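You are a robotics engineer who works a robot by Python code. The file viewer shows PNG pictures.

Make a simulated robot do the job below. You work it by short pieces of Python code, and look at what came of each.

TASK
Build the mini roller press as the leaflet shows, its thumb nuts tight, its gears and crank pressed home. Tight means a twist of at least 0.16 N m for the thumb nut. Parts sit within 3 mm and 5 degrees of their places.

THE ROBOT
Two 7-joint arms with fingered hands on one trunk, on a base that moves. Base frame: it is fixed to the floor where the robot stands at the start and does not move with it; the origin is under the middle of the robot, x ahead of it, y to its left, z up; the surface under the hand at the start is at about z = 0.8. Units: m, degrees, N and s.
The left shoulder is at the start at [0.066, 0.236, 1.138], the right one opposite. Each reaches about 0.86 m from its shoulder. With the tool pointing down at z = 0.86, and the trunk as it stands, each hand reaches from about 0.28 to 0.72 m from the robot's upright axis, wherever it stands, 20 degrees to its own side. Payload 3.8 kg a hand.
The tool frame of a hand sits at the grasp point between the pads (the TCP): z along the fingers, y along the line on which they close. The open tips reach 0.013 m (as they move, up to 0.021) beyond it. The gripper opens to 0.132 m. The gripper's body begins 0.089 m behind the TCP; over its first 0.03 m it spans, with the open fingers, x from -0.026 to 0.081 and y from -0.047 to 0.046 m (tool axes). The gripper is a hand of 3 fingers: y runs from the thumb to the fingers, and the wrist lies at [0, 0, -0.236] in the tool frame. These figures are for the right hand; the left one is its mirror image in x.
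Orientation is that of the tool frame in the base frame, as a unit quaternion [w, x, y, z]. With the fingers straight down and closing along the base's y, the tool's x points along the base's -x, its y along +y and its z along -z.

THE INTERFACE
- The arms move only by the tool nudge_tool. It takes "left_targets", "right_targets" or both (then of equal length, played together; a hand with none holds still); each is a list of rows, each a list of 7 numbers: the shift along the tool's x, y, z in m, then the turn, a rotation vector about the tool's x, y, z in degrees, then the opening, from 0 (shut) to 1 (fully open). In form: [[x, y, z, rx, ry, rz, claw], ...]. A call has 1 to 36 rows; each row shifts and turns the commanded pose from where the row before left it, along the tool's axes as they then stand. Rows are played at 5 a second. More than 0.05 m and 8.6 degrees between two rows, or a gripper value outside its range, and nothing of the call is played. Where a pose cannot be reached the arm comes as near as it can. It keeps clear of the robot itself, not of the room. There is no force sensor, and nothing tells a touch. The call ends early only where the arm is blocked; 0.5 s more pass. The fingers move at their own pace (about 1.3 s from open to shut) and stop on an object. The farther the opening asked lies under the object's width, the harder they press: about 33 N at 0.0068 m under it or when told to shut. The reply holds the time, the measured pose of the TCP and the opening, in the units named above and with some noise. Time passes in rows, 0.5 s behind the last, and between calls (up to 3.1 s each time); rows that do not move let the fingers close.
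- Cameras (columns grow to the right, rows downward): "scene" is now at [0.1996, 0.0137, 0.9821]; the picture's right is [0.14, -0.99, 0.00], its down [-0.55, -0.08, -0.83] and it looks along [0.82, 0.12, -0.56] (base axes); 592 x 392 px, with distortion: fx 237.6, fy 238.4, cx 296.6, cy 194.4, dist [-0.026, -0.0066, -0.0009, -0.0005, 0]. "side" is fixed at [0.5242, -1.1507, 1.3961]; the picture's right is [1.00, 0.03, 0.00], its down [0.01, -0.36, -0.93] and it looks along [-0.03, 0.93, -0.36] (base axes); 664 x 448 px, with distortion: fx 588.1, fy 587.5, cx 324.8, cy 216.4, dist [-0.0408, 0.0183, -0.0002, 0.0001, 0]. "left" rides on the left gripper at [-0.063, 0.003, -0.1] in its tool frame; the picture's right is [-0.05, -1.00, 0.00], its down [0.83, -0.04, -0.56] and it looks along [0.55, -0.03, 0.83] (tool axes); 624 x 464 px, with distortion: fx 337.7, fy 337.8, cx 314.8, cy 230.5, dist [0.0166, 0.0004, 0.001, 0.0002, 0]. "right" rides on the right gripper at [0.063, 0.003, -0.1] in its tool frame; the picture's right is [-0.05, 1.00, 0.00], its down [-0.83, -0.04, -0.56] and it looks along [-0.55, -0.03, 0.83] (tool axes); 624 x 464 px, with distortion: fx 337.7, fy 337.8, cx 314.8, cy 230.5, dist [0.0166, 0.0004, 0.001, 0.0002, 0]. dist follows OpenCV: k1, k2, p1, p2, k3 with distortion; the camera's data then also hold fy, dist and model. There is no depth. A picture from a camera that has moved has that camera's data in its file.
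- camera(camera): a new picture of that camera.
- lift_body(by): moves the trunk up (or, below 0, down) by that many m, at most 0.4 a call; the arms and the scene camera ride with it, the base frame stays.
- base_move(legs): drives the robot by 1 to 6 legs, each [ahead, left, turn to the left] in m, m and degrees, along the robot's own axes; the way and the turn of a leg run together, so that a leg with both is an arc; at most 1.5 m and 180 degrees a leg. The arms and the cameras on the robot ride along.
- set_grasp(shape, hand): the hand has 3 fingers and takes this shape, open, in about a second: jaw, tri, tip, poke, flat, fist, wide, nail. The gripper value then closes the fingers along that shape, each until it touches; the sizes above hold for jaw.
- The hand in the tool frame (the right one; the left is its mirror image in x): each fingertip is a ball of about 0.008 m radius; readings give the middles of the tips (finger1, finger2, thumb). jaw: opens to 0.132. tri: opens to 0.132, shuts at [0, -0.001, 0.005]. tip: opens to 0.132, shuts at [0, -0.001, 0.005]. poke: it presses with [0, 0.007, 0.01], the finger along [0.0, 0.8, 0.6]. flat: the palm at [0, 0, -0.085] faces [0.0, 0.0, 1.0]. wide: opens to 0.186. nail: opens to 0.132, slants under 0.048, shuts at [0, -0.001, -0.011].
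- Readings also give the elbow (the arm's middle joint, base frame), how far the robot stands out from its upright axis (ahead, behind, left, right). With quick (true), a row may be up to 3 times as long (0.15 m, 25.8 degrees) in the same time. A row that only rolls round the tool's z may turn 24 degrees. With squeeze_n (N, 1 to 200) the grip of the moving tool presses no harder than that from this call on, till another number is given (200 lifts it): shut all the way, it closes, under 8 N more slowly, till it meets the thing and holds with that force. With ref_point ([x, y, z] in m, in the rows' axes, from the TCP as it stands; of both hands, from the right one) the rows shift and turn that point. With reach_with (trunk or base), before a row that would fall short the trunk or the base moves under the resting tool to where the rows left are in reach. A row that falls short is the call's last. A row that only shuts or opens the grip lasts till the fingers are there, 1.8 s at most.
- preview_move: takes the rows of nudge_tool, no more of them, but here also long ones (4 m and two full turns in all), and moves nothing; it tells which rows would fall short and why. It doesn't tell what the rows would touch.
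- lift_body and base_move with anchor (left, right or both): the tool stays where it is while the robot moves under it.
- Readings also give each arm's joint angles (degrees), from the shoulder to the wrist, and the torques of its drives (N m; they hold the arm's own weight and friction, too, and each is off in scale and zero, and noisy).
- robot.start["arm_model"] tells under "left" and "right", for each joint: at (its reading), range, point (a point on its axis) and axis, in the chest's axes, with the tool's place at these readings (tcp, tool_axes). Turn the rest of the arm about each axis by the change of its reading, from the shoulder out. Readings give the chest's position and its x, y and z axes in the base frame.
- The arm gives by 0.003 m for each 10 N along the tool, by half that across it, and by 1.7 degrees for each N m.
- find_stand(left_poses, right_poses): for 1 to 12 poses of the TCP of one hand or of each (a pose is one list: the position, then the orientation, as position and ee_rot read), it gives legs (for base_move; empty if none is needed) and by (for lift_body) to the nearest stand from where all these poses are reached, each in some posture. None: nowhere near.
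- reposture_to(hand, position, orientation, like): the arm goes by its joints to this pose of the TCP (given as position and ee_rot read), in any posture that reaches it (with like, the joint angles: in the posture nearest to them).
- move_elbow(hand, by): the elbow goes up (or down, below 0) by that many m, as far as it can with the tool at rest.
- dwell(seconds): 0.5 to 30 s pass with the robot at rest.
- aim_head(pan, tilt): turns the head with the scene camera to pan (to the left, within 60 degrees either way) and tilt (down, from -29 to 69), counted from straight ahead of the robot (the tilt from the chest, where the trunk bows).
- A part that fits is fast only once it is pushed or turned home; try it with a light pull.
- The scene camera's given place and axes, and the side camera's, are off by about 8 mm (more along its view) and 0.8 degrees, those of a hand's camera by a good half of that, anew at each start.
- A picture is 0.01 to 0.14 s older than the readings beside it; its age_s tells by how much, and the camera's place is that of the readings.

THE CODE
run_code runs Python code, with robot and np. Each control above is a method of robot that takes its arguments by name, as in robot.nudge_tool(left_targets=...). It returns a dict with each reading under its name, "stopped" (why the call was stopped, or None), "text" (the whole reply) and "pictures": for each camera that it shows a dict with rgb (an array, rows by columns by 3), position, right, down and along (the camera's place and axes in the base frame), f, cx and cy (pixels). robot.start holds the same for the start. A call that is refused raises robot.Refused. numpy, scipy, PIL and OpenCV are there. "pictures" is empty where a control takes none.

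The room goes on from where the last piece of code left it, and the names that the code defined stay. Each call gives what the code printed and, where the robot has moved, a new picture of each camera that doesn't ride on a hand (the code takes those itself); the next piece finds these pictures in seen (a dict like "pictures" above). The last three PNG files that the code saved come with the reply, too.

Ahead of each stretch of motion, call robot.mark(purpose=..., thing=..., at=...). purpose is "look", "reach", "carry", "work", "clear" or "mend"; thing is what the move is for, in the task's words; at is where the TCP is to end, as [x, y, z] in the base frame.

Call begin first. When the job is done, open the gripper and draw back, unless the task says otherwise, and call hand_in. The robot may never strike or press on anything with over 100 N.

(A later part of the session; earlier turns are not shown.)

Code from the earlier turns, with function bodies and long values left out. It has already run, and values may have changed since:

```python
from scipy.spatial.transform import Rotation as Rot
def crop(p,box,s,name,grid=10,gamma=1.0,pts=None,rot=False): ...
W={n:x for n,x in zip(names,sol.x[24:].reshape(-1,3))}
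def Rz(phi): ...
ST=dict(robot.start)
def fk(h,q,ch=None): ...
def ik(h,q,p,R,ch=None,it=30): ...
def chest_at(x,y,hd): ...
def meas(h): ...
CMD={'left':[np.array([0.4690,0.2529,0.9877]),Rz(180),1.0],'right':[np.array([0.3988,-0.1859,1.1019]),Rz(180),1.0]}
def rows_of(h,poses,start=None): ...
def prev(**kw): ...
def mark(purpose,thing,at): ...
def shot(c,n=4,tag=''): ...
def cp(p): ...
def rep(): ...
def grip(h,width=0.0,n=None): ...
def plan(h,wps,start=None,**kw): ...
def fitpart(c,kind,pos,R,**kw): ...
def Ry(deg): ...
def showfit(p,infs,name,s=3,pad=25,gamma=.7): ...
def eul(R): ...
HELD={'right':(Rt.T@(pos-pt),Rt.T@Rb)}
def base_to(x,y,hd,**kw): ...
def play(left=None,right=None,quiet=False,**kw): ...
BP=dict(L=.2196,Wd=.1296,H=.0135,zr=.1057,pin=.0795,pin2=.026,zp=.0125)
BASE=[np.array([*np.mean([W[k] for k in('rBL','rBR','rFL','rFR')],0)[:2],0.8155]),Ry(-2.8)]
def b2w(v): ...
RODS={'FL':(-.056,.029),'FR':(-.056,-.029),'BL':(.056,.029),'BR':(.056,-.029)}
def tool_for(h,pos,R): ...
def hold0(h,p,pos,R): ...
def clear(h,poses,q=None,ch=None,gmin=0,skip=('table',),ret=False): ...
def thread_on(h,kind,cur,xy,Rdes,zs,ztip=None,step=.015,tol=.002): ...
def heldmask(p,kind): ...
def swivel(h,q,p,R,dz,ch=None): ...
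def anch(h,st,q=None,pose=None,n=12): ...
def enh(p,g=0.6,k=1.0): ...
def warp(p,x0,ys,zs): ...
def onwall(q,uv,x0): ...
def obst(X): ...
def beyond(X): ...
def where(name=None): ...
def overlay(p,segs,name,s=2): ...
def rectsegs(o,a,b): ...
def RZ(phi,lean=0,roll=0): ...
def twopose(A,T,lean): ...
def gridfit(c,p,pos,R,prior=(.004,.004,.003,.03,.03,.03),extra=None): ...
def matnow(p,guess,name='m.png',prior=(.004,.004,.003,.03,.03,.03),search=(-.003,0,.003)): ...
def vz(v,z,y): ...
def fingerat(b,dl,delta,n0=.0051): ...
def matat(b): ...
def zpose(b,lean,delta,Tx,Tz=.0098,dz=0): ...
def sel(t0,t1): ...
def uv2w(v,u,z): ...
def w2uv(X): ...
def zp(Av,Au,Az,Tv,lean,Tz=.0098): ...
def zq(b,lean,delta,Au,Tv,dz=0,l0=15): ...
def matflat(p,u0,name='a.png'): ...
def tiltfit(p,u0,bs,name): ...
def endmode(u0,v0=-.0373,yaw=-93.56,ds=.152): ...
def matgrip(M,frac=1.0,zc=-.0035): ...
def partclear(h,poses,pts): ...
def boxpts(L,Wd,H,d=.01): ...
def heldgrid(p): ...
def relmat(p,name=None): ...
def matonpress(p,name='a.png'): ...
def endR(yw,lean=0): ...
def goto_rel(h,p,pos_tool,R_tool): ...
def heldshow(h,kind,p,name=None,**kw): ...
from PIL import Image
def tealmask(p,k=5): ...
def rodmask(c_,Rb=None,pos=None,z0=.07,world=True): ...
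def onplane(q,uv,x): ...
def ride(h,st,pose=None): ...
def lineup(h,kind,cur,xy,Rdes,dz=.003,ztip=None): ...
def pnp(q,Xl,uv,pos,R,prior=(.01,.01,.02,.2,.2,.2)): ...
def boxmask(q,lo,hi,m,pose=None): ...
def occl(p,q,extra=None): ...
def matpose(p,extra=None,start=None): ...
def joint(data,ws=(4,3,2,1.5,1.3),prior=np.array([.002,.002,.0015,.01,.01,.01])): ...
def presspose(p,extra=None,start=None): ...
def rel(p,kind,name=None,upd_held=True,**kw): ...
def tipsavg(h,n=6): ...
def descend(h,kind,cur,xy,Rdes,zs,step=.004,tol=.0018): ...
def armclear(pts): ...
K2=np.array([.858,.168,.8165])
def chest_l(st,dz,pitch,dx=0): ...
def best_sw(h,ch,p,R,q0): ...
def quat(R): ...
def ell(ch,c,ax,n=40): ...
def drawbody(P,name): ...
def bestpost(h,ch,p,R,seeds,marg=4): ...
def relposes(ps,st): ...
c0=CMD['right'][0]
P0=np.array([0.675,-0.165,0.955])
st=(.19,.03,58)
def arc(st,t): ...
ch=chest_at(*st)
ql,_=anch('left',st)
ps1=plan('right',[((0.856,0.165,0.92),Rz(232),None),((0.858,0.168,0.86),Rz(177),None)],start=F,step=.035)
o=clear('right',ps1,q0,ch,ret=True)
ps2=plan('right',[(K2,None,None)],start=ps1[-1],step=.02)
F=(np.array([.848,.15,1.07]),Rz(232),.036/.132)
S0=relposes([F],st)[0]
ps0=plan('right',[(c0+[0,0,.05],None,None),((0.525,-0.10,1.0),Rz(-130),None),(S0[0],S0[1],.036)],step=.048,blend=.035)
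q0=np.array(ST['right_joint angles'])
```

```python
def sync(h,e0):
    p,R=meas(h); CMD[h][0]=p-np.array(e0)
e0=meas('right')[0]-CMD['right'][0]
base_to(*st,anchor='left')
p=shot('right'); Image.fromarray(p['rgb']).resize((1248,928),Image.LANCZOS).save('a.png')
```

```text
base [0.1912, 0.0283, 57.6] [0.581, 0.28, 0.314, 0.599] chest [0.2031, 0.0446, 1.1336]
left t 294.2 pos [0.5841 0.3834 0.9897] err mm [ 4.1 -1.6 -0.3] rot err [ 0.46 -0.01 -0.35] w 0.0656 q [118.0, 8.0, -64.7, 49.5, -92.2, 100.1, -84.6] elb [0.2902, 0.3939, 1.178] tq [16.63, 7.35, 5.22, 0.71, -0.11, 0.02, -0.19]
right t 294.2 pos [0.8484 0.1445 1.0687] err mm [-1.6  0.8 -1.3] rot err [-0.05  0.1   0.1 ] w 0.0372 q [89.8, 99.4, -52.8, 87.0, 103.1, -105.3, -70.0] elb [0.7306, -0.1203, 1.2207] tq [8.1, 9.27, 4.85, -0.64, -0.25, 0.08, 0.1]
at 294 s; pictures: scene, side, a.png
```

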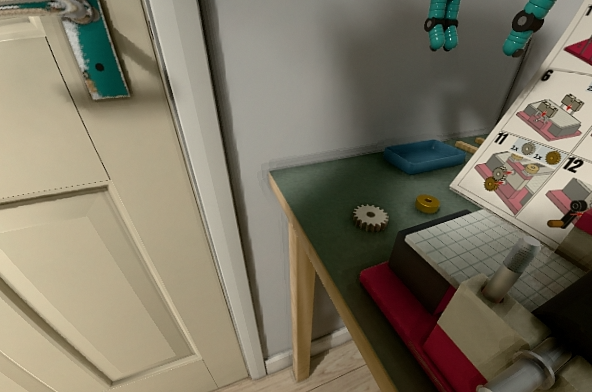

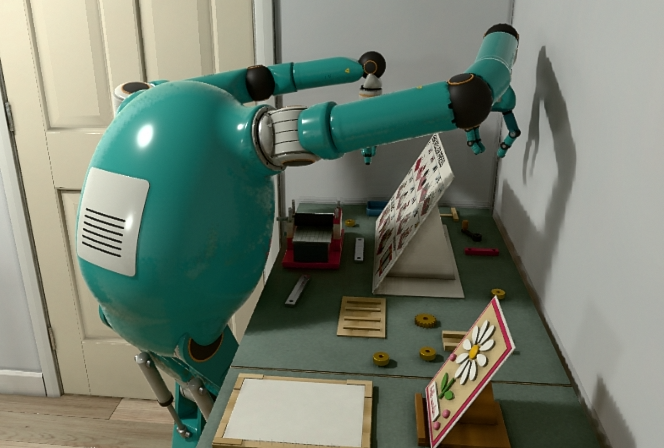

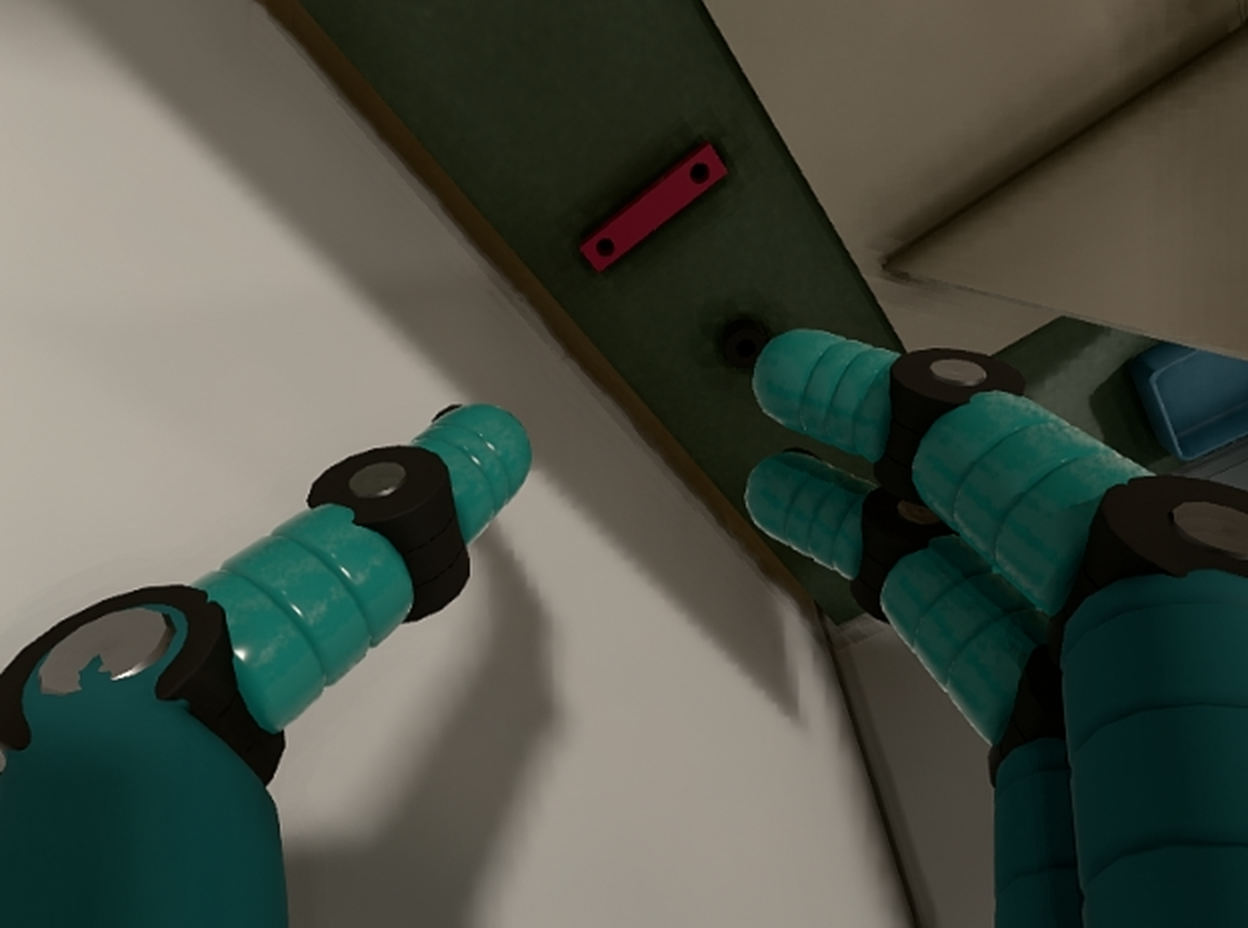

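```python
q=cp(p); k2=(W['k2N']+W['k2F'])/2
pos,R,inf=fitpart(q,'cap',k2,Ry(177),mask=tealmask(p),prior=(.004,.004,.001,.003,.003,.05)); print(pos,eul(R),inf['inl'])
ky=eul(R)[0]%360
ps1=plan('right',[((0.856,0.163,0.93),Rz(232),None),((pos[0],pos[1],0.858),Rz(ky),None)],step=.035)
o=clear('right',ps1,ret=True)
play(right=ps1)
clear('right',plan('right',[((pos[0],pos[1],.8165),None,None)],step=.02))
p=shot('right'); q=cp(p)
pos,R,inf=fitpart(q,'cap',pos,R,mask=tealmask(p),prior=(.004,.004,.002,.003,.003,.05)); print(pos,eul(R),inf['inl']); showfit(q,[inf],'a.png',3,pad=70)
```

```text
[0.8586 0.1685 0.8128] [176.58  -0.01  -0.01] 0.961352657004831
right n 13 ikerr 0.0002 q end [ 72.  92. -64.  89.  97. -76. -14.] elbow [ 0.745 -0.1    1.163] {'hand-leaflet': (43, 1), 'hand-prop': (36, 12), 'hand-backwall': (27, 3), 'arm-leaflet': (38, 12), 'arm-backwall': (36, 12)}
right t 297.2 pos [0.8566 0.1707 0.8566] err mm [-2.   2.2 -1.4] rot err [-0.11  0.23 -0.02] w 0.0372 q [73.4, 92.9, -64.6, 89.9, 97.8, -76.0, -13.3] elb [0.7478, -0.0985, 1.1631] tq [8.86, 13.25, 5.03, -0.05, -0.22, 0.08, 0.08]
right n 5 ikerr 0.0002 q end [ 70.  91. -66.  89.  96. -71. -13.] elbow [ 0.749 -0.094  1.146] {'hand-prop': (25, 4), 'hand-backwall': (27, 0), 'arm-leaflet': (19, 4), 'arm-backwall': (36, 4)}
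[0.8576 0.1687 0.8136] [176.38  -0.04  -0.01] 0.9629629629629629
at 297 s; pictures: scene, side, a.png
```

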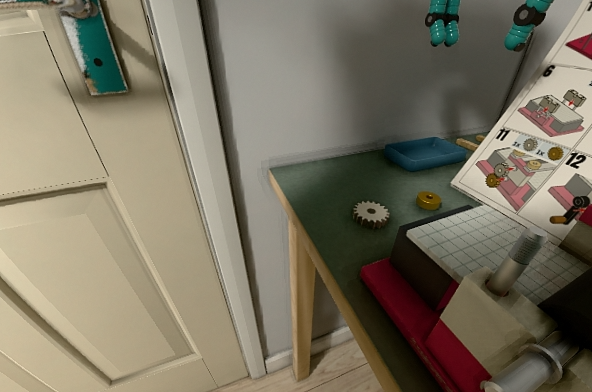

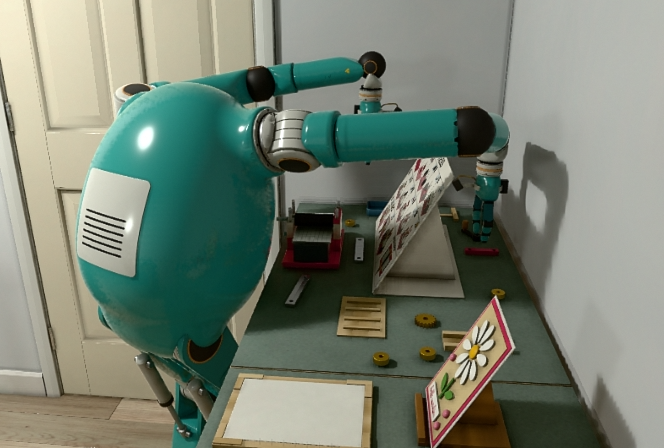

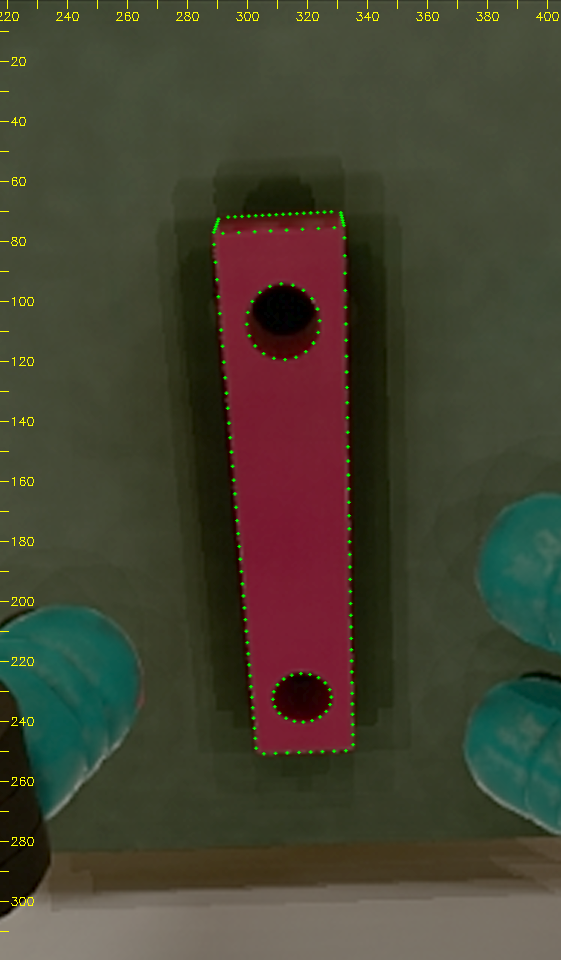

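```python
Rt=Rz(eul(R)[0]); pc,Rc=goto_rel('right',p,pos+[0,0,.0030]+Rt@[0,0.0005,0],Rt)
play(right=plan('right',[(pc,Rc,.026)],step=.016))
p2=shot('right'); hold0('right',p2,pos,R); heldshow('right','cap',p2,None,mask=tealmask(p2))
dz=HELD['right'][0][2]-.0031; print('dz',dz)
if abs(dz)<.0007:
    grip('right',0,12)
    p2=shot('right'); heldshow('right','cap',p2,'a.png',mask=tealmask(p2))
```

```text
right t 298.6 pos [0.8592 0.167  0.8158] err mm [-0.2 -0.5 -1.4] rot err [-0.23  0.24 -0.06] w 0.0243 q [69.9, 90.4, -65.8, 88.7, 95.3, -71.4, -13.0] elb [0.7471, -0.0923, 1.1468] tq [9.3, 14.13, 4.88, 0.0, -0.26, 0.01, 0.08]
held [ 0.62 -0.    3.45] world [176.39  -0.43   1.28] inl 0.94 tips in part [[12.2, -20.8, -2.4], [-12.7, -20.1, -1.7], [-0.1, 20.9, -0.9]]
dz 0.00035012551918111364
width 0.012 tips [[0.0124, 0.0144, 0.0052], [-0.0122, 0.0128, 0.0051], [-0.0001, -0.0152, 0.0036]]
held [ 0.48 -0.38  3.33] world [175.71  -0.54   1.5 ] inl 0.94 tips in part [[12.1, -14.7, -1.7], [-12.5, -13.4, -1.3], [-0.8, 14.8, -0.6]]
at 300 s; pictures: scene, side, a.png
```

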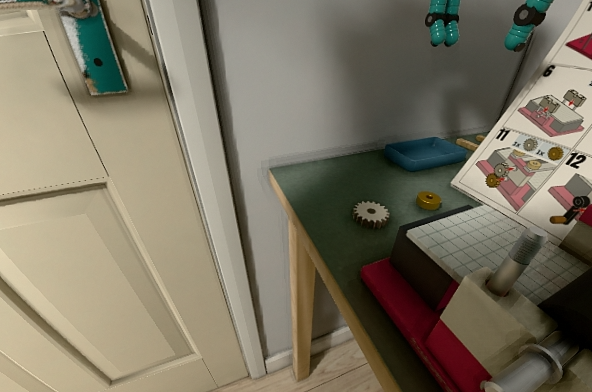

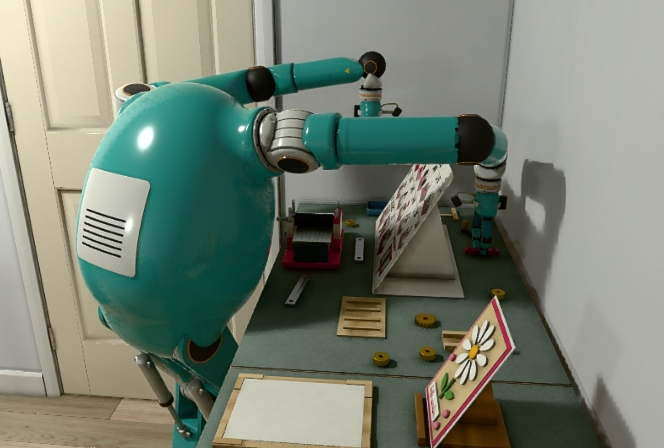

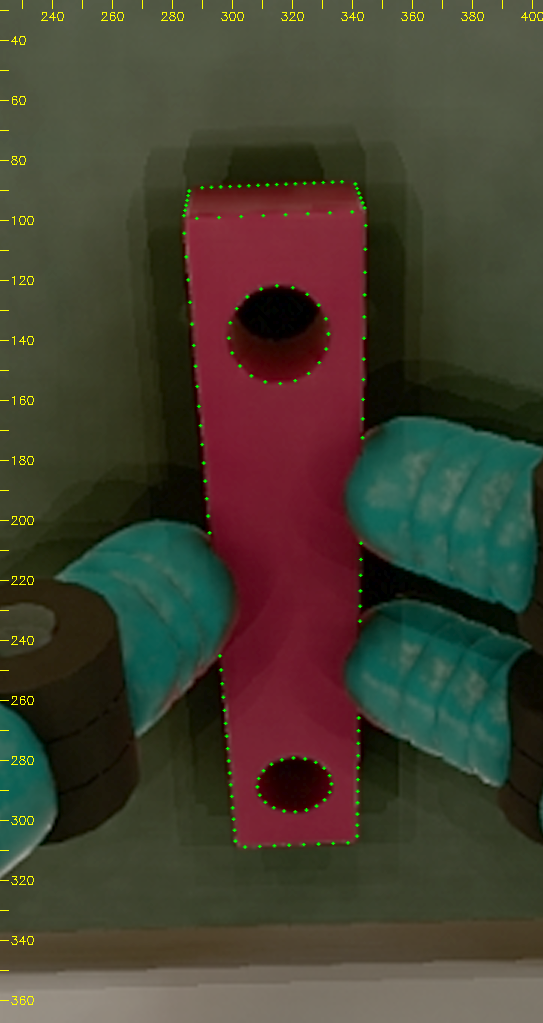

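```python
s1=(W['s1L']+W['s1R'])/2; s2=(W['s2L']+W['s2R'])/2; N3=np.array([.817,-.056,.8165])
for st2 in [(.10,-.05,15),(.11,-.06,25),(.12,-.06,30),(.13,-.08,33),(.12,-.09,30),(.14,-.10,35)]:
    ch=chest_at(*st2); print('---',st2,'leg %.3f'%np.hypot(st2[0]-.37,st2[1]+.275))
    for nm,P_,R_,q7 in(('s1',s1+[0,0,.005],Rz(-101),-80),('s1up',s1+[0,0,.13],Rz(-130),-50),('s2',s2+[0,0,.005],Rz(177),0),('front',b2w(np.array([-.056,0,.11])),Rz(-93),-80),('n1',W['n1'],Rz(177),0),('n3',N3,Rz(177),0),('n4',W['n4'],Rz(177),0)):
        q,e,pts=ik('right',[95,50,-65,90,85,-85,q7],P_,R_,ch,it=100); c=armclear(pts)
        extra=''
        if nm=='n3' and e<1e-3:
            b=bestpost('right',ch,P_,R_,[[120,50,-130,60,130,-50,-30]]); extra=' best %.0f'%(-b[0]*100) if b else ''
        print('   ',nm,'err %.3f'%e,q.round(),pts[3].round(3),'leaf %.0f'%(c['leaflet']*1000)+extra)
```

```text
--- (0.1, -0.05, 15) leg 0.351
    s1 err 0.258 [ 95.  50. -65.  90.  85. -85. -94.] [ 0.547 -0.314  1.114] leaf 63
    s1up err 0.249 [ 95.  50. -65.  90.  85. -85. -65.] [ 0.547 -0.314  1.114] leaf 63
    s2 err 0.000 [100.  14. -74.  66.  80. -86.  -0.] [ 0.514 -0.12   1.077] leaf 115
    front err 0.000 [111.  13. -69.  93.  89. -95. -59.] [ 0.507 -0.094  1.136] leaf 169
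    n1 err 0.000 [ 70.  93. -66. 118.  87. -70. -28.] [ 0.42  -0.523  1.153] leaf 225
    n3 err 0.004 [103.  23. -92.  12. 107. -80. -62.] [ 0.533 -0.158  1.095] leaf -21
    n4 err 0.100 [109.   5. -82.  49.  91. -70.  -5.] [ 0.483 -0.063  1.105] leaf 127
--- (0.11, -0.06, 25) leg 0.337
    s1 err 0.279 [ 95.  50. -65.  90.  85. -85. -84.] [ 0.597 -0.243  1.114] leaf 68
    s1up err 0.271 [ 95.  50. -65.  90.  85. -85. -55.] [ 0.597 -0.243  1.114] leaf 68
    s2 err 0.000 [ 96.  27. -73.  79.  80. -86.  10.] [ 0.567 -0.124  1.074] leaf 97
    front err 0.000 [108.  21. -68. 100.  89. -96. -50.] [ 0.548 -0.073  1.133] leaf 130
    n1 err 0.397 [ 95.  50. -65.  90.  85. -85.  -2.] [ 0.597 -0.243  1.114] leaf 68
    n3 err 0.000 [ 90.  50. -68.  53.  86. -83. -40.] [ 0.594 -0.252  1.09 ] leaf 6 best 6
    n4 err 0.035 [114.  -1. -95.  36. 105. -72.  -2.] [0.463 0.016 1.107] leaf 159
--- (0.12, -0.06, 30) leg 0.330
    s1 err 0.299 [ 95.  50. -65.  90.  85. -85. -79.] [ 0.621 -0.2    1.114] leaf 68
    s1up err 0.292 [ 95.  50. -65.  90.  85. -85. -50.] [ 0.621 -0.2    1.114] leaf 68
    s2 err 0.000 [ 94.  34. -73.  87.  80. -86.  16.] [ 0.597 -0.121  1.074] leaf 72
    front err 0.000 [106.  25. -68. 106.  90. -96. -44.] [ 0.573 -0.057  1.131] leaf 108
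    n1 err 0.442 [ 95.  50. -65.  90.  85. -85.   3.] [ 0.621 -0.2    1.114] leaf 68
    n3 err 0.000 [ 86.  61. -67.  66.  87. -82. -34.] [ 0.617 -0.275  1.095] leaf 13 best 13
    n4 err 0.005 [111.  -8. -92.  15. 105. -79. -12.] [0.431 0.063 1.097] leaf 148
--- (0.13, -0.08, 33) leg 0.309
    s1 err 0.303 [ 95.  50. -65.  90.  85. -85. -76.] [ 0.637 -0.193  1.114] leaf 60
    s1up err 0.296 [ 95.  50. -65.  90.  85. -85. -47.] [ 0.637 -0.193  1.114] leaf 60
    s2 err 0.000 [ 94.  35. -72.  88.  80. -86.  19.] [ 0.611 -0.119  1.074] leaf 60
    front err 0.000 [107.  25. -68. 104.  90. -96. -42.] [ 0.58  -0.051  1.131] leaf 101
    n1 err 0.449 [ 95.  50. -65.  90.  85. -85.   6.] [ 0.637 -0.193  1.114] leaf 60
    n3 err 0.000 [ 84.  65. -66.  71.  87. -81. -29.] [ 0.636 -0.29   1.098] leaf 19 best 19
    n4 err 0.007 [110.  -7. -79.  14.  92. -81. -10.] [0.438 0.057 1.094] leaf 148
--- (0.12, -0.09, 30) leg 0.311
    s1 err 0.283 [ 95.  50. -65.  90.  85. -85. -79.] [ 0.621 -0.23   1.114] leaf 67
    s1up err 0.275 [ 95.  50. -65.  90.  85. -85. -50.] [ 0.621 -0.23   1.114] leaf 67
    s2 err 0.000 [ 96.  29. -73.  80.  80. -86.  14.] [ 0.585 -0.123  1.074] leaf 82
    front err 0.000 [108.  21. -68.  98.  89. -96. -48.] [ 0.559 -0.067  1.133] leaf 120
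    n1 err 0.413 [ 95.  50. -65.  90.  85. -85.   3.] [ 0.621 -0.23   1.114] leaf 67
    n3 err 0.000 [ 88.  56. -68.  61.  86. -83. -33.] [ 0.62  -0.277  1.092] leaf 14 best 14
    n4 err 0.037 [113.   0. -96.  34. 106. -72.  -1.] [0.473 0.012 1.107] leaf 158
--- (0.14, -0.1, 35) leg 0.289
    s1 err 0.304 [ 95.  50. -65.  90.  85. -85. -74.] [ 0.651 -0.195  1.114] leaf 52
    s1up err 0.297 [ 95.  50. -65.  90.  85. -85. -45.] [ 0.651 -0.195  1.114] leaf 52
    s2 err 0.000 [ 94.  34. -72.  86.  79. -86.  20.] [ 0.62  -0.118  1.073] leaf 52
    front err 0.000 [107.  23. -68. 101.  89. -96. -42.] [ 0.583 -0.048  1.131] leaf 99
    n1 err 0.448 [ 95.  50. -65.  90.  85. -85.   8.] [ 0.651 -0.195  1.114] leaf 52
    n3 err 0.000 [ 83.  66. -66.  74.  87. -81. -25.] [ 0.652 -0.301  1.1  ] leaf 22 best 22
    n4 err 0.016 [111.  -3. -91.  24. 103. -77.  -4.] [0.467 0.039 1.104] leaf 151
at 300 s; pictures: none, as the robot has not moved
```

```python
def ik2(h,q,p,R,ch=None,n=12):
    p0,R0,_,_=fk(h,q,ch); rv=Rot.from_matrix(R@R0.T).as_rotvec()
    for t in np.linspace(0,1,n+1)[1:]: q,e,pts=ik(h,q,p0+(p-p0)*t,Rot.from_rotvec(rv*t).as_matrix()@R0,ch)
    return q,e,pts
for st2 in [(.10,-.05,15),(.11,-.06,25),(.12,-.07,30),(.13,-.08,33)]:
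    ch=chest_at(*st2); print('---',st2,'leg %.3f'%np.hypot(st2[0]-.37,st2[1]+.275))
    for nm,P_,R_,q7 in(('s1',s1+[0,0,.005],Rz(-101),-80),('s1up',s1+[0,0,.13],Rz(-130),-50),('n1',W['n1'],Rz(177),0)):
        q,e,pts=ik2('right',[95,50,-65,90,85,-85,q7],P_,R_,ch); c=armclear(pts)
        print('   ',nm,'err %.3f'%e,q.round(),pts[3].round(3),'leaf %.0f'%(c['leaflet']*1000))
        ps=relposes([(P_,R_,0)],st2); r=robot.preview_move(right_targets=rows_of('right',ps)); print('      ',r['text'].split('\n')[0][:200])
```

```text
--- (0.1, -0.05, 15) leg 0.351
    s1 err 0.000 [ 87.  48. -75. 132.  74. -89. -51.] [ 0.539 -0.318  1.062] leaf 196
       every row is in reach
    s1up err 0.000 [100.  51. -63. 134.  96. -95. -20.] [ 0.548 -0.313  1.145] leaf 240
       every row is in reach
    n1 err 0.000 [ 70.  93. -66. 118.  87. -70. -28.] [ 0.42  -0.523  1.154] leaf 225
       every row is in reach
--- (0.11, -0.06, 25) leg 0.337
    s1 err 0.000 [ 83.  55. -74. 140.  72. -89. -41.] [ 0.586 -0.294  1.064] leaf 176
       every row is in reach
    s1up err 0.000 [ 98.  60. -61. 142.  98. -94. -10.] [ 0.594 -0.288  1.15 ] leaf 212
       every row is in reach
    n1 err 0.000 [ 62. 109. -69. 127.  88. -58. -24.] [ 0.448 -0.509  1.21 ] leaf 225
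       every row is in reach
--- (0.12, -0.07, 30) leg 0.323
    s1 err 0.000 [ 81.  57. -74. 143.  71. -89. -35.] [ 0.613 -0.275  1.062] leaf 159
       every row is in reach
    s1up err 0.015 [ 99.  61. -62. 142. 100. -93.  -6.] [ 0.622 -0.26   1.157] leaf 181
       right hand would fall short: row 1 (row 1: joint 1, 3, 4 at its end (1 is at the shoulder); short by 0.021 m and 4.0 degrees; the last pose is in reach with the trunk moved by -0.05 m; with reach_with
    n1 err 0.000 [ 58. 117. -72. 132.  88. -51. -21.] [ 0.467 -0.497  1.239] leaf 225
       every row is in reach
--- (0.13, -0.08, 33) leg 0.309
    s1 err 0.013 [ 82.  56. -76. 142.  72. -89. -32.] [ 0.634 -0.249  1.063] leaf 135
       every row is in reach
    s1up err 0.031 [101.  60. -64. 140. 102. -93.  -4.] [ 0.64  -0.234  1.163] leaf 154
       right hand would fall short: row 1 (row 1: joint 4, 6 at its end (1 is at the shoulder); short by 0.076 m and 14.0 degrees; the last pose is in reach with the trunk moved by -0.05 m; with reach_with t
    n1 err 0.000 [ 57. 120. -74. 136.  86. -47. -18.] [ 0.485 -0.491  1.254] leaf 225
       every row is in reach
at 300 s; pictures: scene, side
```

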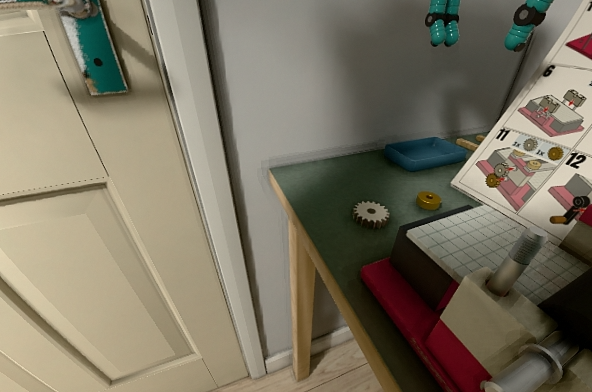

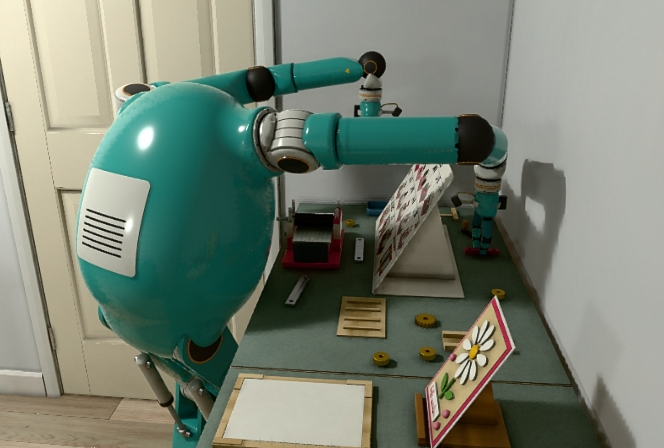

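```python
st2=(.09,-.05,15)
mark('carry','red cap',b2w(np.array([-.056,0,.0825+.0033])))
c0=CMD['right'][0].copy(); h0=HELD['right']
ps=plan('right',[(c0+[0,0,.035],None,None),((0.857,0.163,0.92),Rz(232),None),((0.852,0.15,1.09),Rz(232),None)],step=.035)
o=clear('right',ps,ret=True); partclear('right',ps,boxpts(.0796,.016,.012)); q0=o[-1][0]
for t in(0,.1,.2,.3,.35,.4,.45,.5,.6,.8,1):
    s_=arc(st2,t); pp=[ride('right',s_,ps[-1])]; print(np.round(s_,3),pp[0][0].round(3),end=' '); clear('right',pp,q0,chest_at(*s_)); partclear('right',pp,boxpts(.0796,.016,.012))
ql,ch=anch('left',st2); clear('left',[tuple(CMD['left'])],ql,ch)
play(right=ps)
p=shot('right'); heldshow('right','cap',p,'a.png',mask=tealmask(p))
```

```text
right n 15 ikerr 0.0002 q end [  94.   98.  -52.   84.  102. -110.  -71.] elbow [ 0.736 -0.103  1.218] {'hand-prop': (30, 0), 'hand-backwall': (27, 0), 'arm-leaflet': (26, 0), 'arm-backwall': (37, 0)}
  part {'backwall': (37, 2), 'table': (18, 0), 'lplate': (38, 0)}
[ 0.191  0.028 57.6  ] [0.852 0.15  1.09 ] right n 1 ikerr 0.0001 q end [  94.   98.  -52.   84.  102. -110.  -71.] elbow [ 0.736 -0.103  1.218] {'hand-backwall': (37, 0), 'arm-backwall': (42, 0)}
  part {}
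[ 0.184  0.017 53.34 ] [0.852 0.09  1.09 ] right n 1 ikerr 0.0001 q end [  94.   98.  -52.   84.  102. -110.  -71.] elbow [ 0.717 -0.154  1.218] {'hand-backwall': (35, 0), 'arm-backwall': (38, 0)}
  part {}
[ 0.176  0.007 49.08 ] [0.848 0.029 1.09 ] right n 1 ikerr 0.0001 q end [  94.   98.  -52.   84.  102. -110.  -71.] elbow [ 0.695 -0.204  1.218] {'hand-backwall': (38, 0), 'arm-backwall': (39, 0)}
  part {}
[ 0.167 -0.003 44.82 ] [ 0.839 -0.03   1.09 ] right n 1 ikerr 0.0001 q end [  94.   98.  -52.   84.  102. -110.  -71.] elbow [ 0.669 -0.252  1.218] {'hand-backwall': (44, 0), 'arm-backwall': (44, 0)}
  part {}
[ 0.163 -0.008 42.69 ] [ 0.833 -0.06   1.09 ] right n 1 ikerr 0.0001 q end [  94.   98.  -52.   84.  102. -110.  -71.] elbow [ 0.655 -0.275  1.218] {}
  part {}
[ 0.158 -0.012 40.56 ] [ 0.825 -0.089  1.09 ] right n 1 ikerr 0.0001 q end [  94.   98.  -52.   84.  102. -110.  -71.] elbow [ 0.64  -0.297  1.218] {}
  part {}
[ 0.153 -0.016 38.43 ] [ 0.817 -0.118  1.09 ] right n 1 ikerr 0.0001 q end [  94.   98.  -52.   84.  102. -110.  -71.] elbow [ 0.624 -0.319  1.218] {}
  part {}
[ 0.148 -0.02  36.3  ] [ 0.808 -0.147  1.09 ] right n 1 ikerr 0.0001 q end [  94.   98.  -52.   84.  102. -110.  -71.] elbow [ 0.607 -0.341  1.218] {}
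  part {}
[ 0.137 -0.028 32.04 ] [ 0.786 -0.203  1.09 ] right n 1 ikerr 0.0001 q end [  94.   98.  -52.   84.  102. -110.  -71.] elbow [ 0.572 -0.382  1.218] {}
  part {}
[ 0.114 -0.041 23.52 ] [ 0.73 -0.31  1.09] right n 1 ikerr 0.0001 q end [  94.   98.  -52.   84.  102. -110.  -71.] elbow [ 0.492 -0.455  1.218] {}
  part {}
[ 0.09 -0.05 15.  ] [ 0.659 -0.408  1.09 ] right n 1 ikerr 0.0001 q end [  94.   98.  -52.   84.  102. -110.  -71.] elbow [ 0.402 -0.515  1.218] {}
  part {}
left n 1 ikerr 0.0000 q end [ 99.  63. -59.  74. -90. 103. -75.] elbow [0.298 0.446 1.164] {'arm-leftwall': (36, 0)}
right t 303.3 pos [0.8506 0.1516 1.0893] err mm [-1.4  1.6 -0.7] rot err [0.   0.26 0.05] w 0.0121 q [90.3, 96.1, -49.0, 83.3, 101.0, -110.0, -70.7] elb [0.7347, -0.1045, 1.2166] tq [9.18, 8.31, 4.72, -0.78, -0.29, -0.06, 0.09]
held [ 0.39 -0.36  3.48] world [-128.52   -0.97    1.  ] inl 0.90 tips in part [[11.5, -13.6, -1.7], [-12.4, -13.4, -1.2], [-0.7, 14.8, -0.4]]
at 303 s; pictures: scene, side, a.png
```

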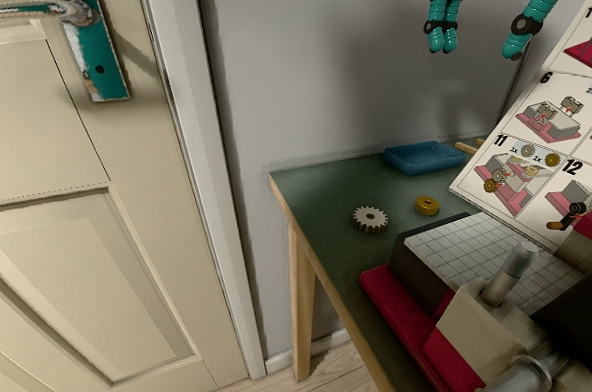

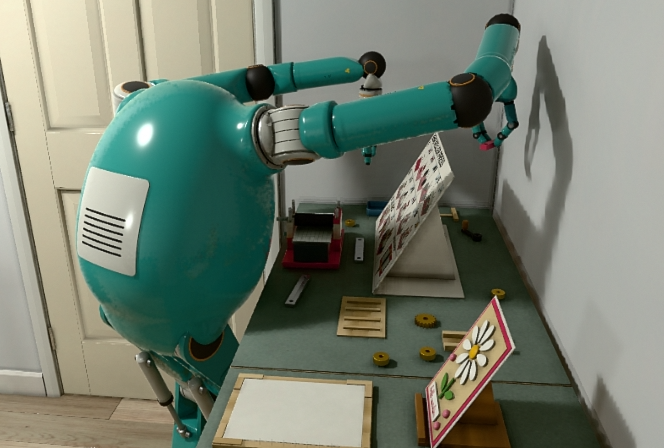

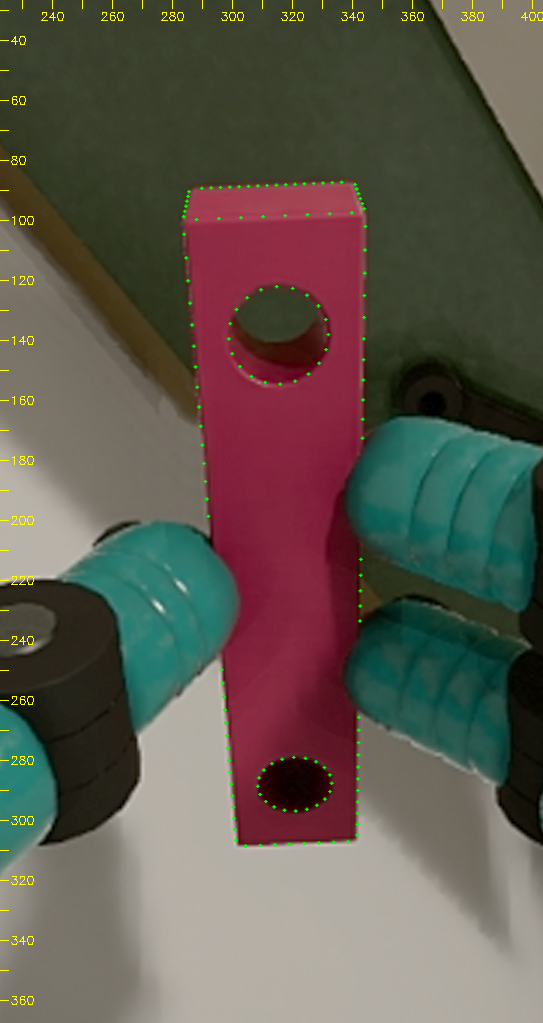

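```python
st2=(.09,-.06,15)
base_to(*st2,anchor='left')
RW2=Ry(90)
top=b2w(np.array([-0.056,0,BP['zr']+0.012+0.009]))
pt,Rt=tool_for('right',top,BASE[1]@RW2)
ps=plan('right',[((0.55,-0.15,1.02),Rz(140),None),((0.44,0.06,0.968),Rt,None),(pt+[0.002,-.02,.008],Rt,None),(pt+[-.002,0.001,0],Rt,None)],step=.045)
clear('right',ps); partclear('right',ps,boxpts(.0796,.016,.012)); r=prev(right=ps)
```

```text
base [0.0904, -0.0624, 15.3] [0.679, 0.28, 0.493, 0.593] chest [0.1123, -0.0554, 1.1307]
left t 309.7 pos [0.5805 0.3855 0.9914] err mm [0.5 0.5 1.4] rot err [ 0.34 -0.35  0.23] w 0.0656 q [99.3, 63.2, -59.9, 72.2, -90.2, 102.5, -76.8] elb [0.295, 0.436, 1.1686] tq [15.61, 7.3, 6.52, 0.64, -0.03, 0.1, -0.18]
right t 309.7 pos [ 0.6597 -0.4146  1.0886] err mm [-1.3  2.4 -1.4] rot err [0.09 0.24 0.17] w 0.0112 q [95.5, 97.3, -54.0, 83.4, 102.2, -109.5, -70.9] elb [0.4015, -0.528, 1.2222] tq [8.97, 7.26, 4.78, -0.44, -0.17, 0.03, 0.07]
right n 19 ikerr 0.0002 q end [119.  13. -74.  89.  96. -90. 118.] elbow [ 0.489 -0.096  1.183] {'hand-rods': (14, 18)}
  part {'rods': (7, 18)}
every row is in reach
at 310 s; pictures: scene, side
```

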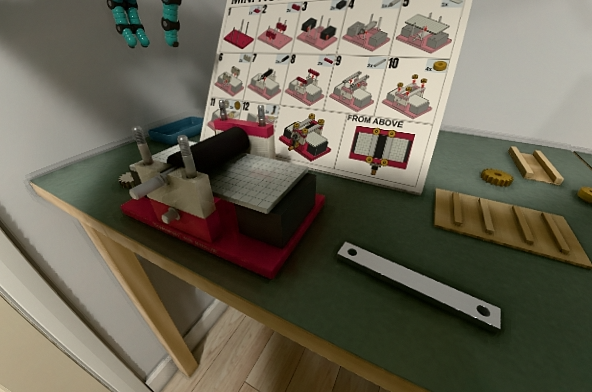

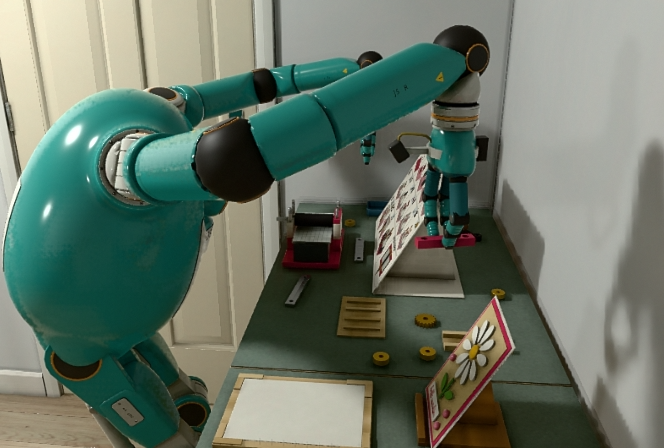

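```python
play(right=ps); p=shot('right'); cur=rel(p,'cap','a.png')
```

```text
right t 314.0 pos [0.3894 0.1863 0.9473] err mm [-2.4  4.7  1.4] rot err [-0.05  0.2  -0.01] w 0.0122 q [118.8, 12.6, -73.8, 87.5, 96.1, -90.9, 117.5] elb [0.4859, -0.0923, 1.1825] tq [12.76, 7.53, 5.02, 0.08, -0.38, 0.08, 0.11]
held [ 0.28 -0.65  3.13] [-0.77 -0.11  0.38] inl 0.88
base [0.4502 0.1792 0.8168] [-2.88 -0.13  0.19] med 0.24 n 148 | part top [-60.95   3.92 127.88] bottom [-60.79   3.74 115.88] [90.09  0.88 -0.74]
at 314 s; pictures: scene, side, a.png
```

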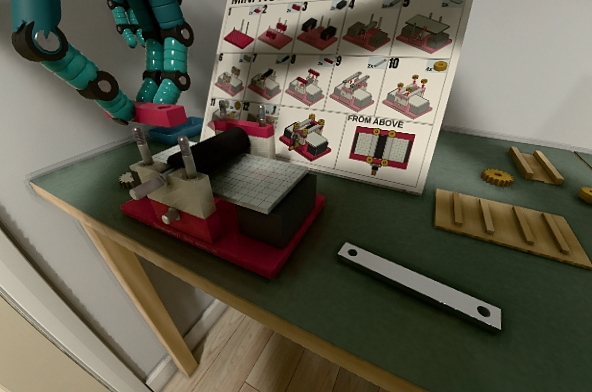

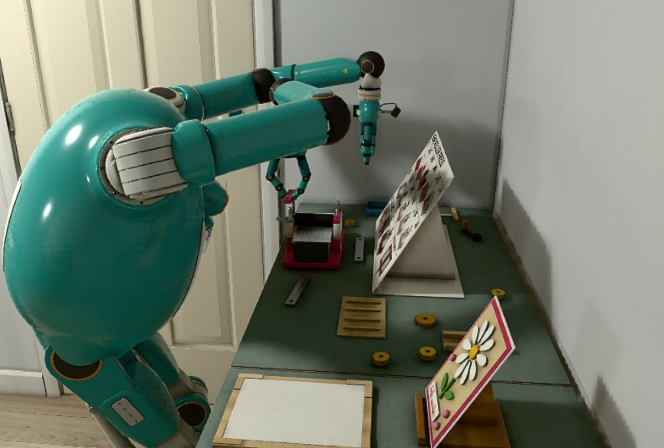

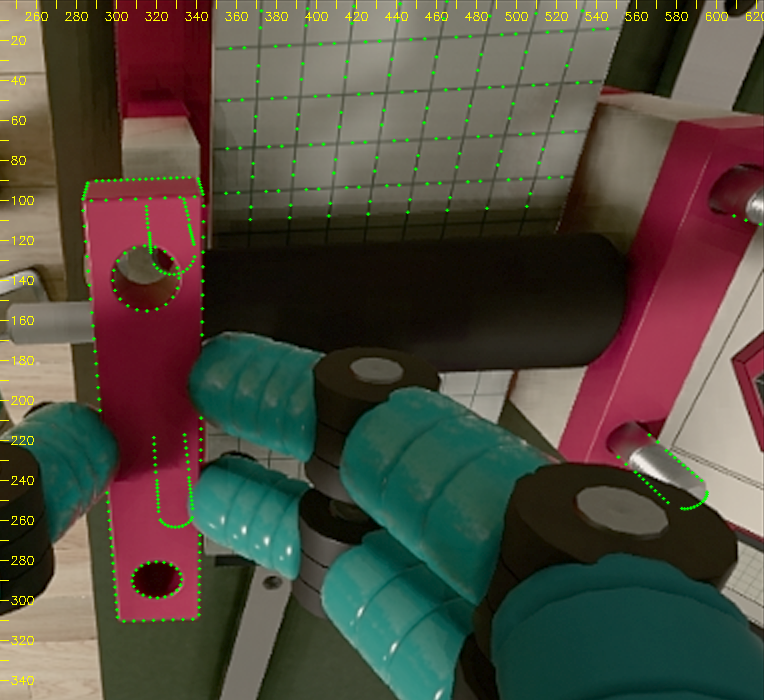

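```python
cur,e,p=lineup('right','cap',cur,(-.056,0),RW2); print(e); ok=False
if e<.0013:
    cur,ok=thread_on('right','cap',cur,(-0.056,0),RW2,[0.0935]); print(ok)
if ok:
    cur,ok=descend('right','cap',cur,(-.056,0.0),RW2,[.0855,.0775]); print(ok)
```

```text
right t 315.3 pos [0.3961 0.1812 0.9404] err mm [-0.5  3.7  2.2] rot err [0.26 0.37 0.09] w 0.0122 q [116.9, 14.4, -73.8, 89.3, 95.2, -89.4, 117.1] elb [0.4952, -0.103, 1.1751] tq [13.63, 5.68, 4.92, -0.73, -0.33, -0.02, 0.09]
held [ 0.28 -0.65  3.17] [-0.73 -0.04  0.69] inl 0.90
base [0.4504 0.1787 0.8168] [-2.85 -0.11 -0.03] med 0.24 n 142 | part top [-54.93  -0.9  119.95] bottom [-55.08  -0.83 107.95] [90.09 -0.35  0.7 ]
0.0012385355944579276
right t 316.9 pos [0.3945 0.1815 0.9257] err mm [-1.3  3.1  2. ] rot err [0.3  0.26 0.18] w 0.0122 q [117.2, 13.7, -76.0, 89.4, 94.5, -87.9, 117.7] elb [0.4931, -0.0984, 1.1717] tq [13.36, 7.34, 5.25, 0.36, -0.16, 0.06, 0.14]
held [ 0.3  -0.64  3.11] [-0.72 -0.06  0.27] inl 0.91
base [0.4497 0.1794 0.8173] [-2.82  0.08  0.13] med 0.25 n 146 | part top [-56.43   0.51 105.81] bottom [-56.28   0.5   93.82] [90.16  0.05 -0.75]
True
right t 318.1 pos [0.3941 0.1819 0.9177] err mm [-2.   3.9  2.3] rot err [-0.01  0.08  0.34] w 0.0122 q [116.2, 13.5, -76.5, 89.1, 94.1, -87.4, 117.4] elb [0.4931, -0.0997, 1.1662] tq [13.08, 6.32, 5.18, 0.32, -0.3, 0.1, 0.08]
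held [ 0.3  -0.57  3.31] [-0.62 -0.03  0.03] inl 0.64
base [0.4499 0.1797 0.8169] [-2.79 -0.03  0.05] med 0.24 n 149 | part top [-55.45  -0.26  97.69] bottom [-55.37  -0.31  85.69] [90.24  0.21 -0.39]
right t 319.2 pos [0.3946 0.1813 0.9111] err mm [-1.5  3.3  3.7] rot err [ 0.15 -0.09  0.34] w 0.0121 q [115.6, 13.3, -77.0, 89.1, 93.4, -87.0, 117.4] elb [0.4937, -0.1008, 1.1646] tq [12.19, 5.54, 4.32, 0.07, -0.29, 0.02, 0.05]
held [ 0.33 -0.61  2.22] [-0.93 -1.38 -0.51] inl 0.63
base [0.4497 0.1782 0.8169] [-2.89 -0.    0.06] med 0.26 n 151 | part top [-55.44  -0.08  92.  ] bottom [-55.23   0.15  80.  ] [89.98 -1.13 -1.02]
DID NOT FOLLOW 0.0010929237752145935 1.4781068902606824
False
at 319 s; pictures: scene, side, a.png
```

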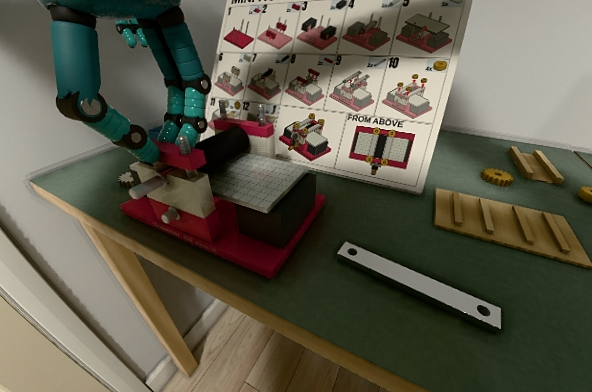

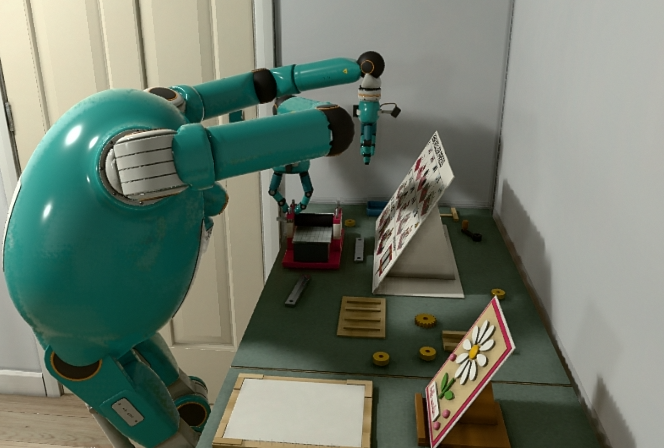

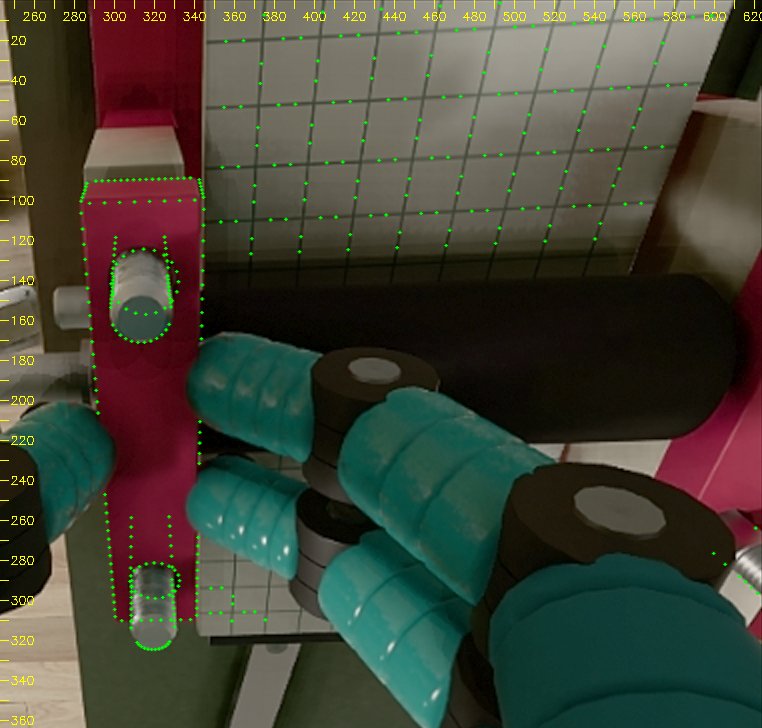

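```python
mark('clear','red cap',CMD['right'][0]+[0,0,.05])
grip('right',0.028,12)
p=shot('right'); q=cp(p); pb,Rb,_=presspose(p,heldmask(p,'cap'))
def rodsmask(p,q,pb,Rb,z0):
    m=tealmask(p)
    for c in RODS.values(): m=boxmask(q,[c[0]-.003,c[1]-.003,z0],[c[0]+.003,c[1]+.003,.105],m,(pb,Rb))
    return m
pos,R,inf=fitpart(q,'cap',pb+Rb@np.array([-.056,0,.0822]),Rb@RW2,mask=rodsmask(p,q,pb,Rb,.086)); a=Rb.T@(pos-pb); print(np.round(a*1000,2),eul(Rb.T@R),inf['inl']); showfit(q,[inf],'a.png',3,pad=70)
s=shot('scene',8); crop(s,(100,90,300,260),5,'c.png',gamma=.7)
```

```text
width 0.0279 tips [[0.0121, 0.0223, 0.0053], [-0.0124, 0.0217, 0.005], [-0.0008, -0.0226, 0.0041]]
[-56.23   2.27  91.07] [90.   -0.02 -0.33] 0.753968253968254
at 321 s; pictures: scene, side, a.png, c.png
```

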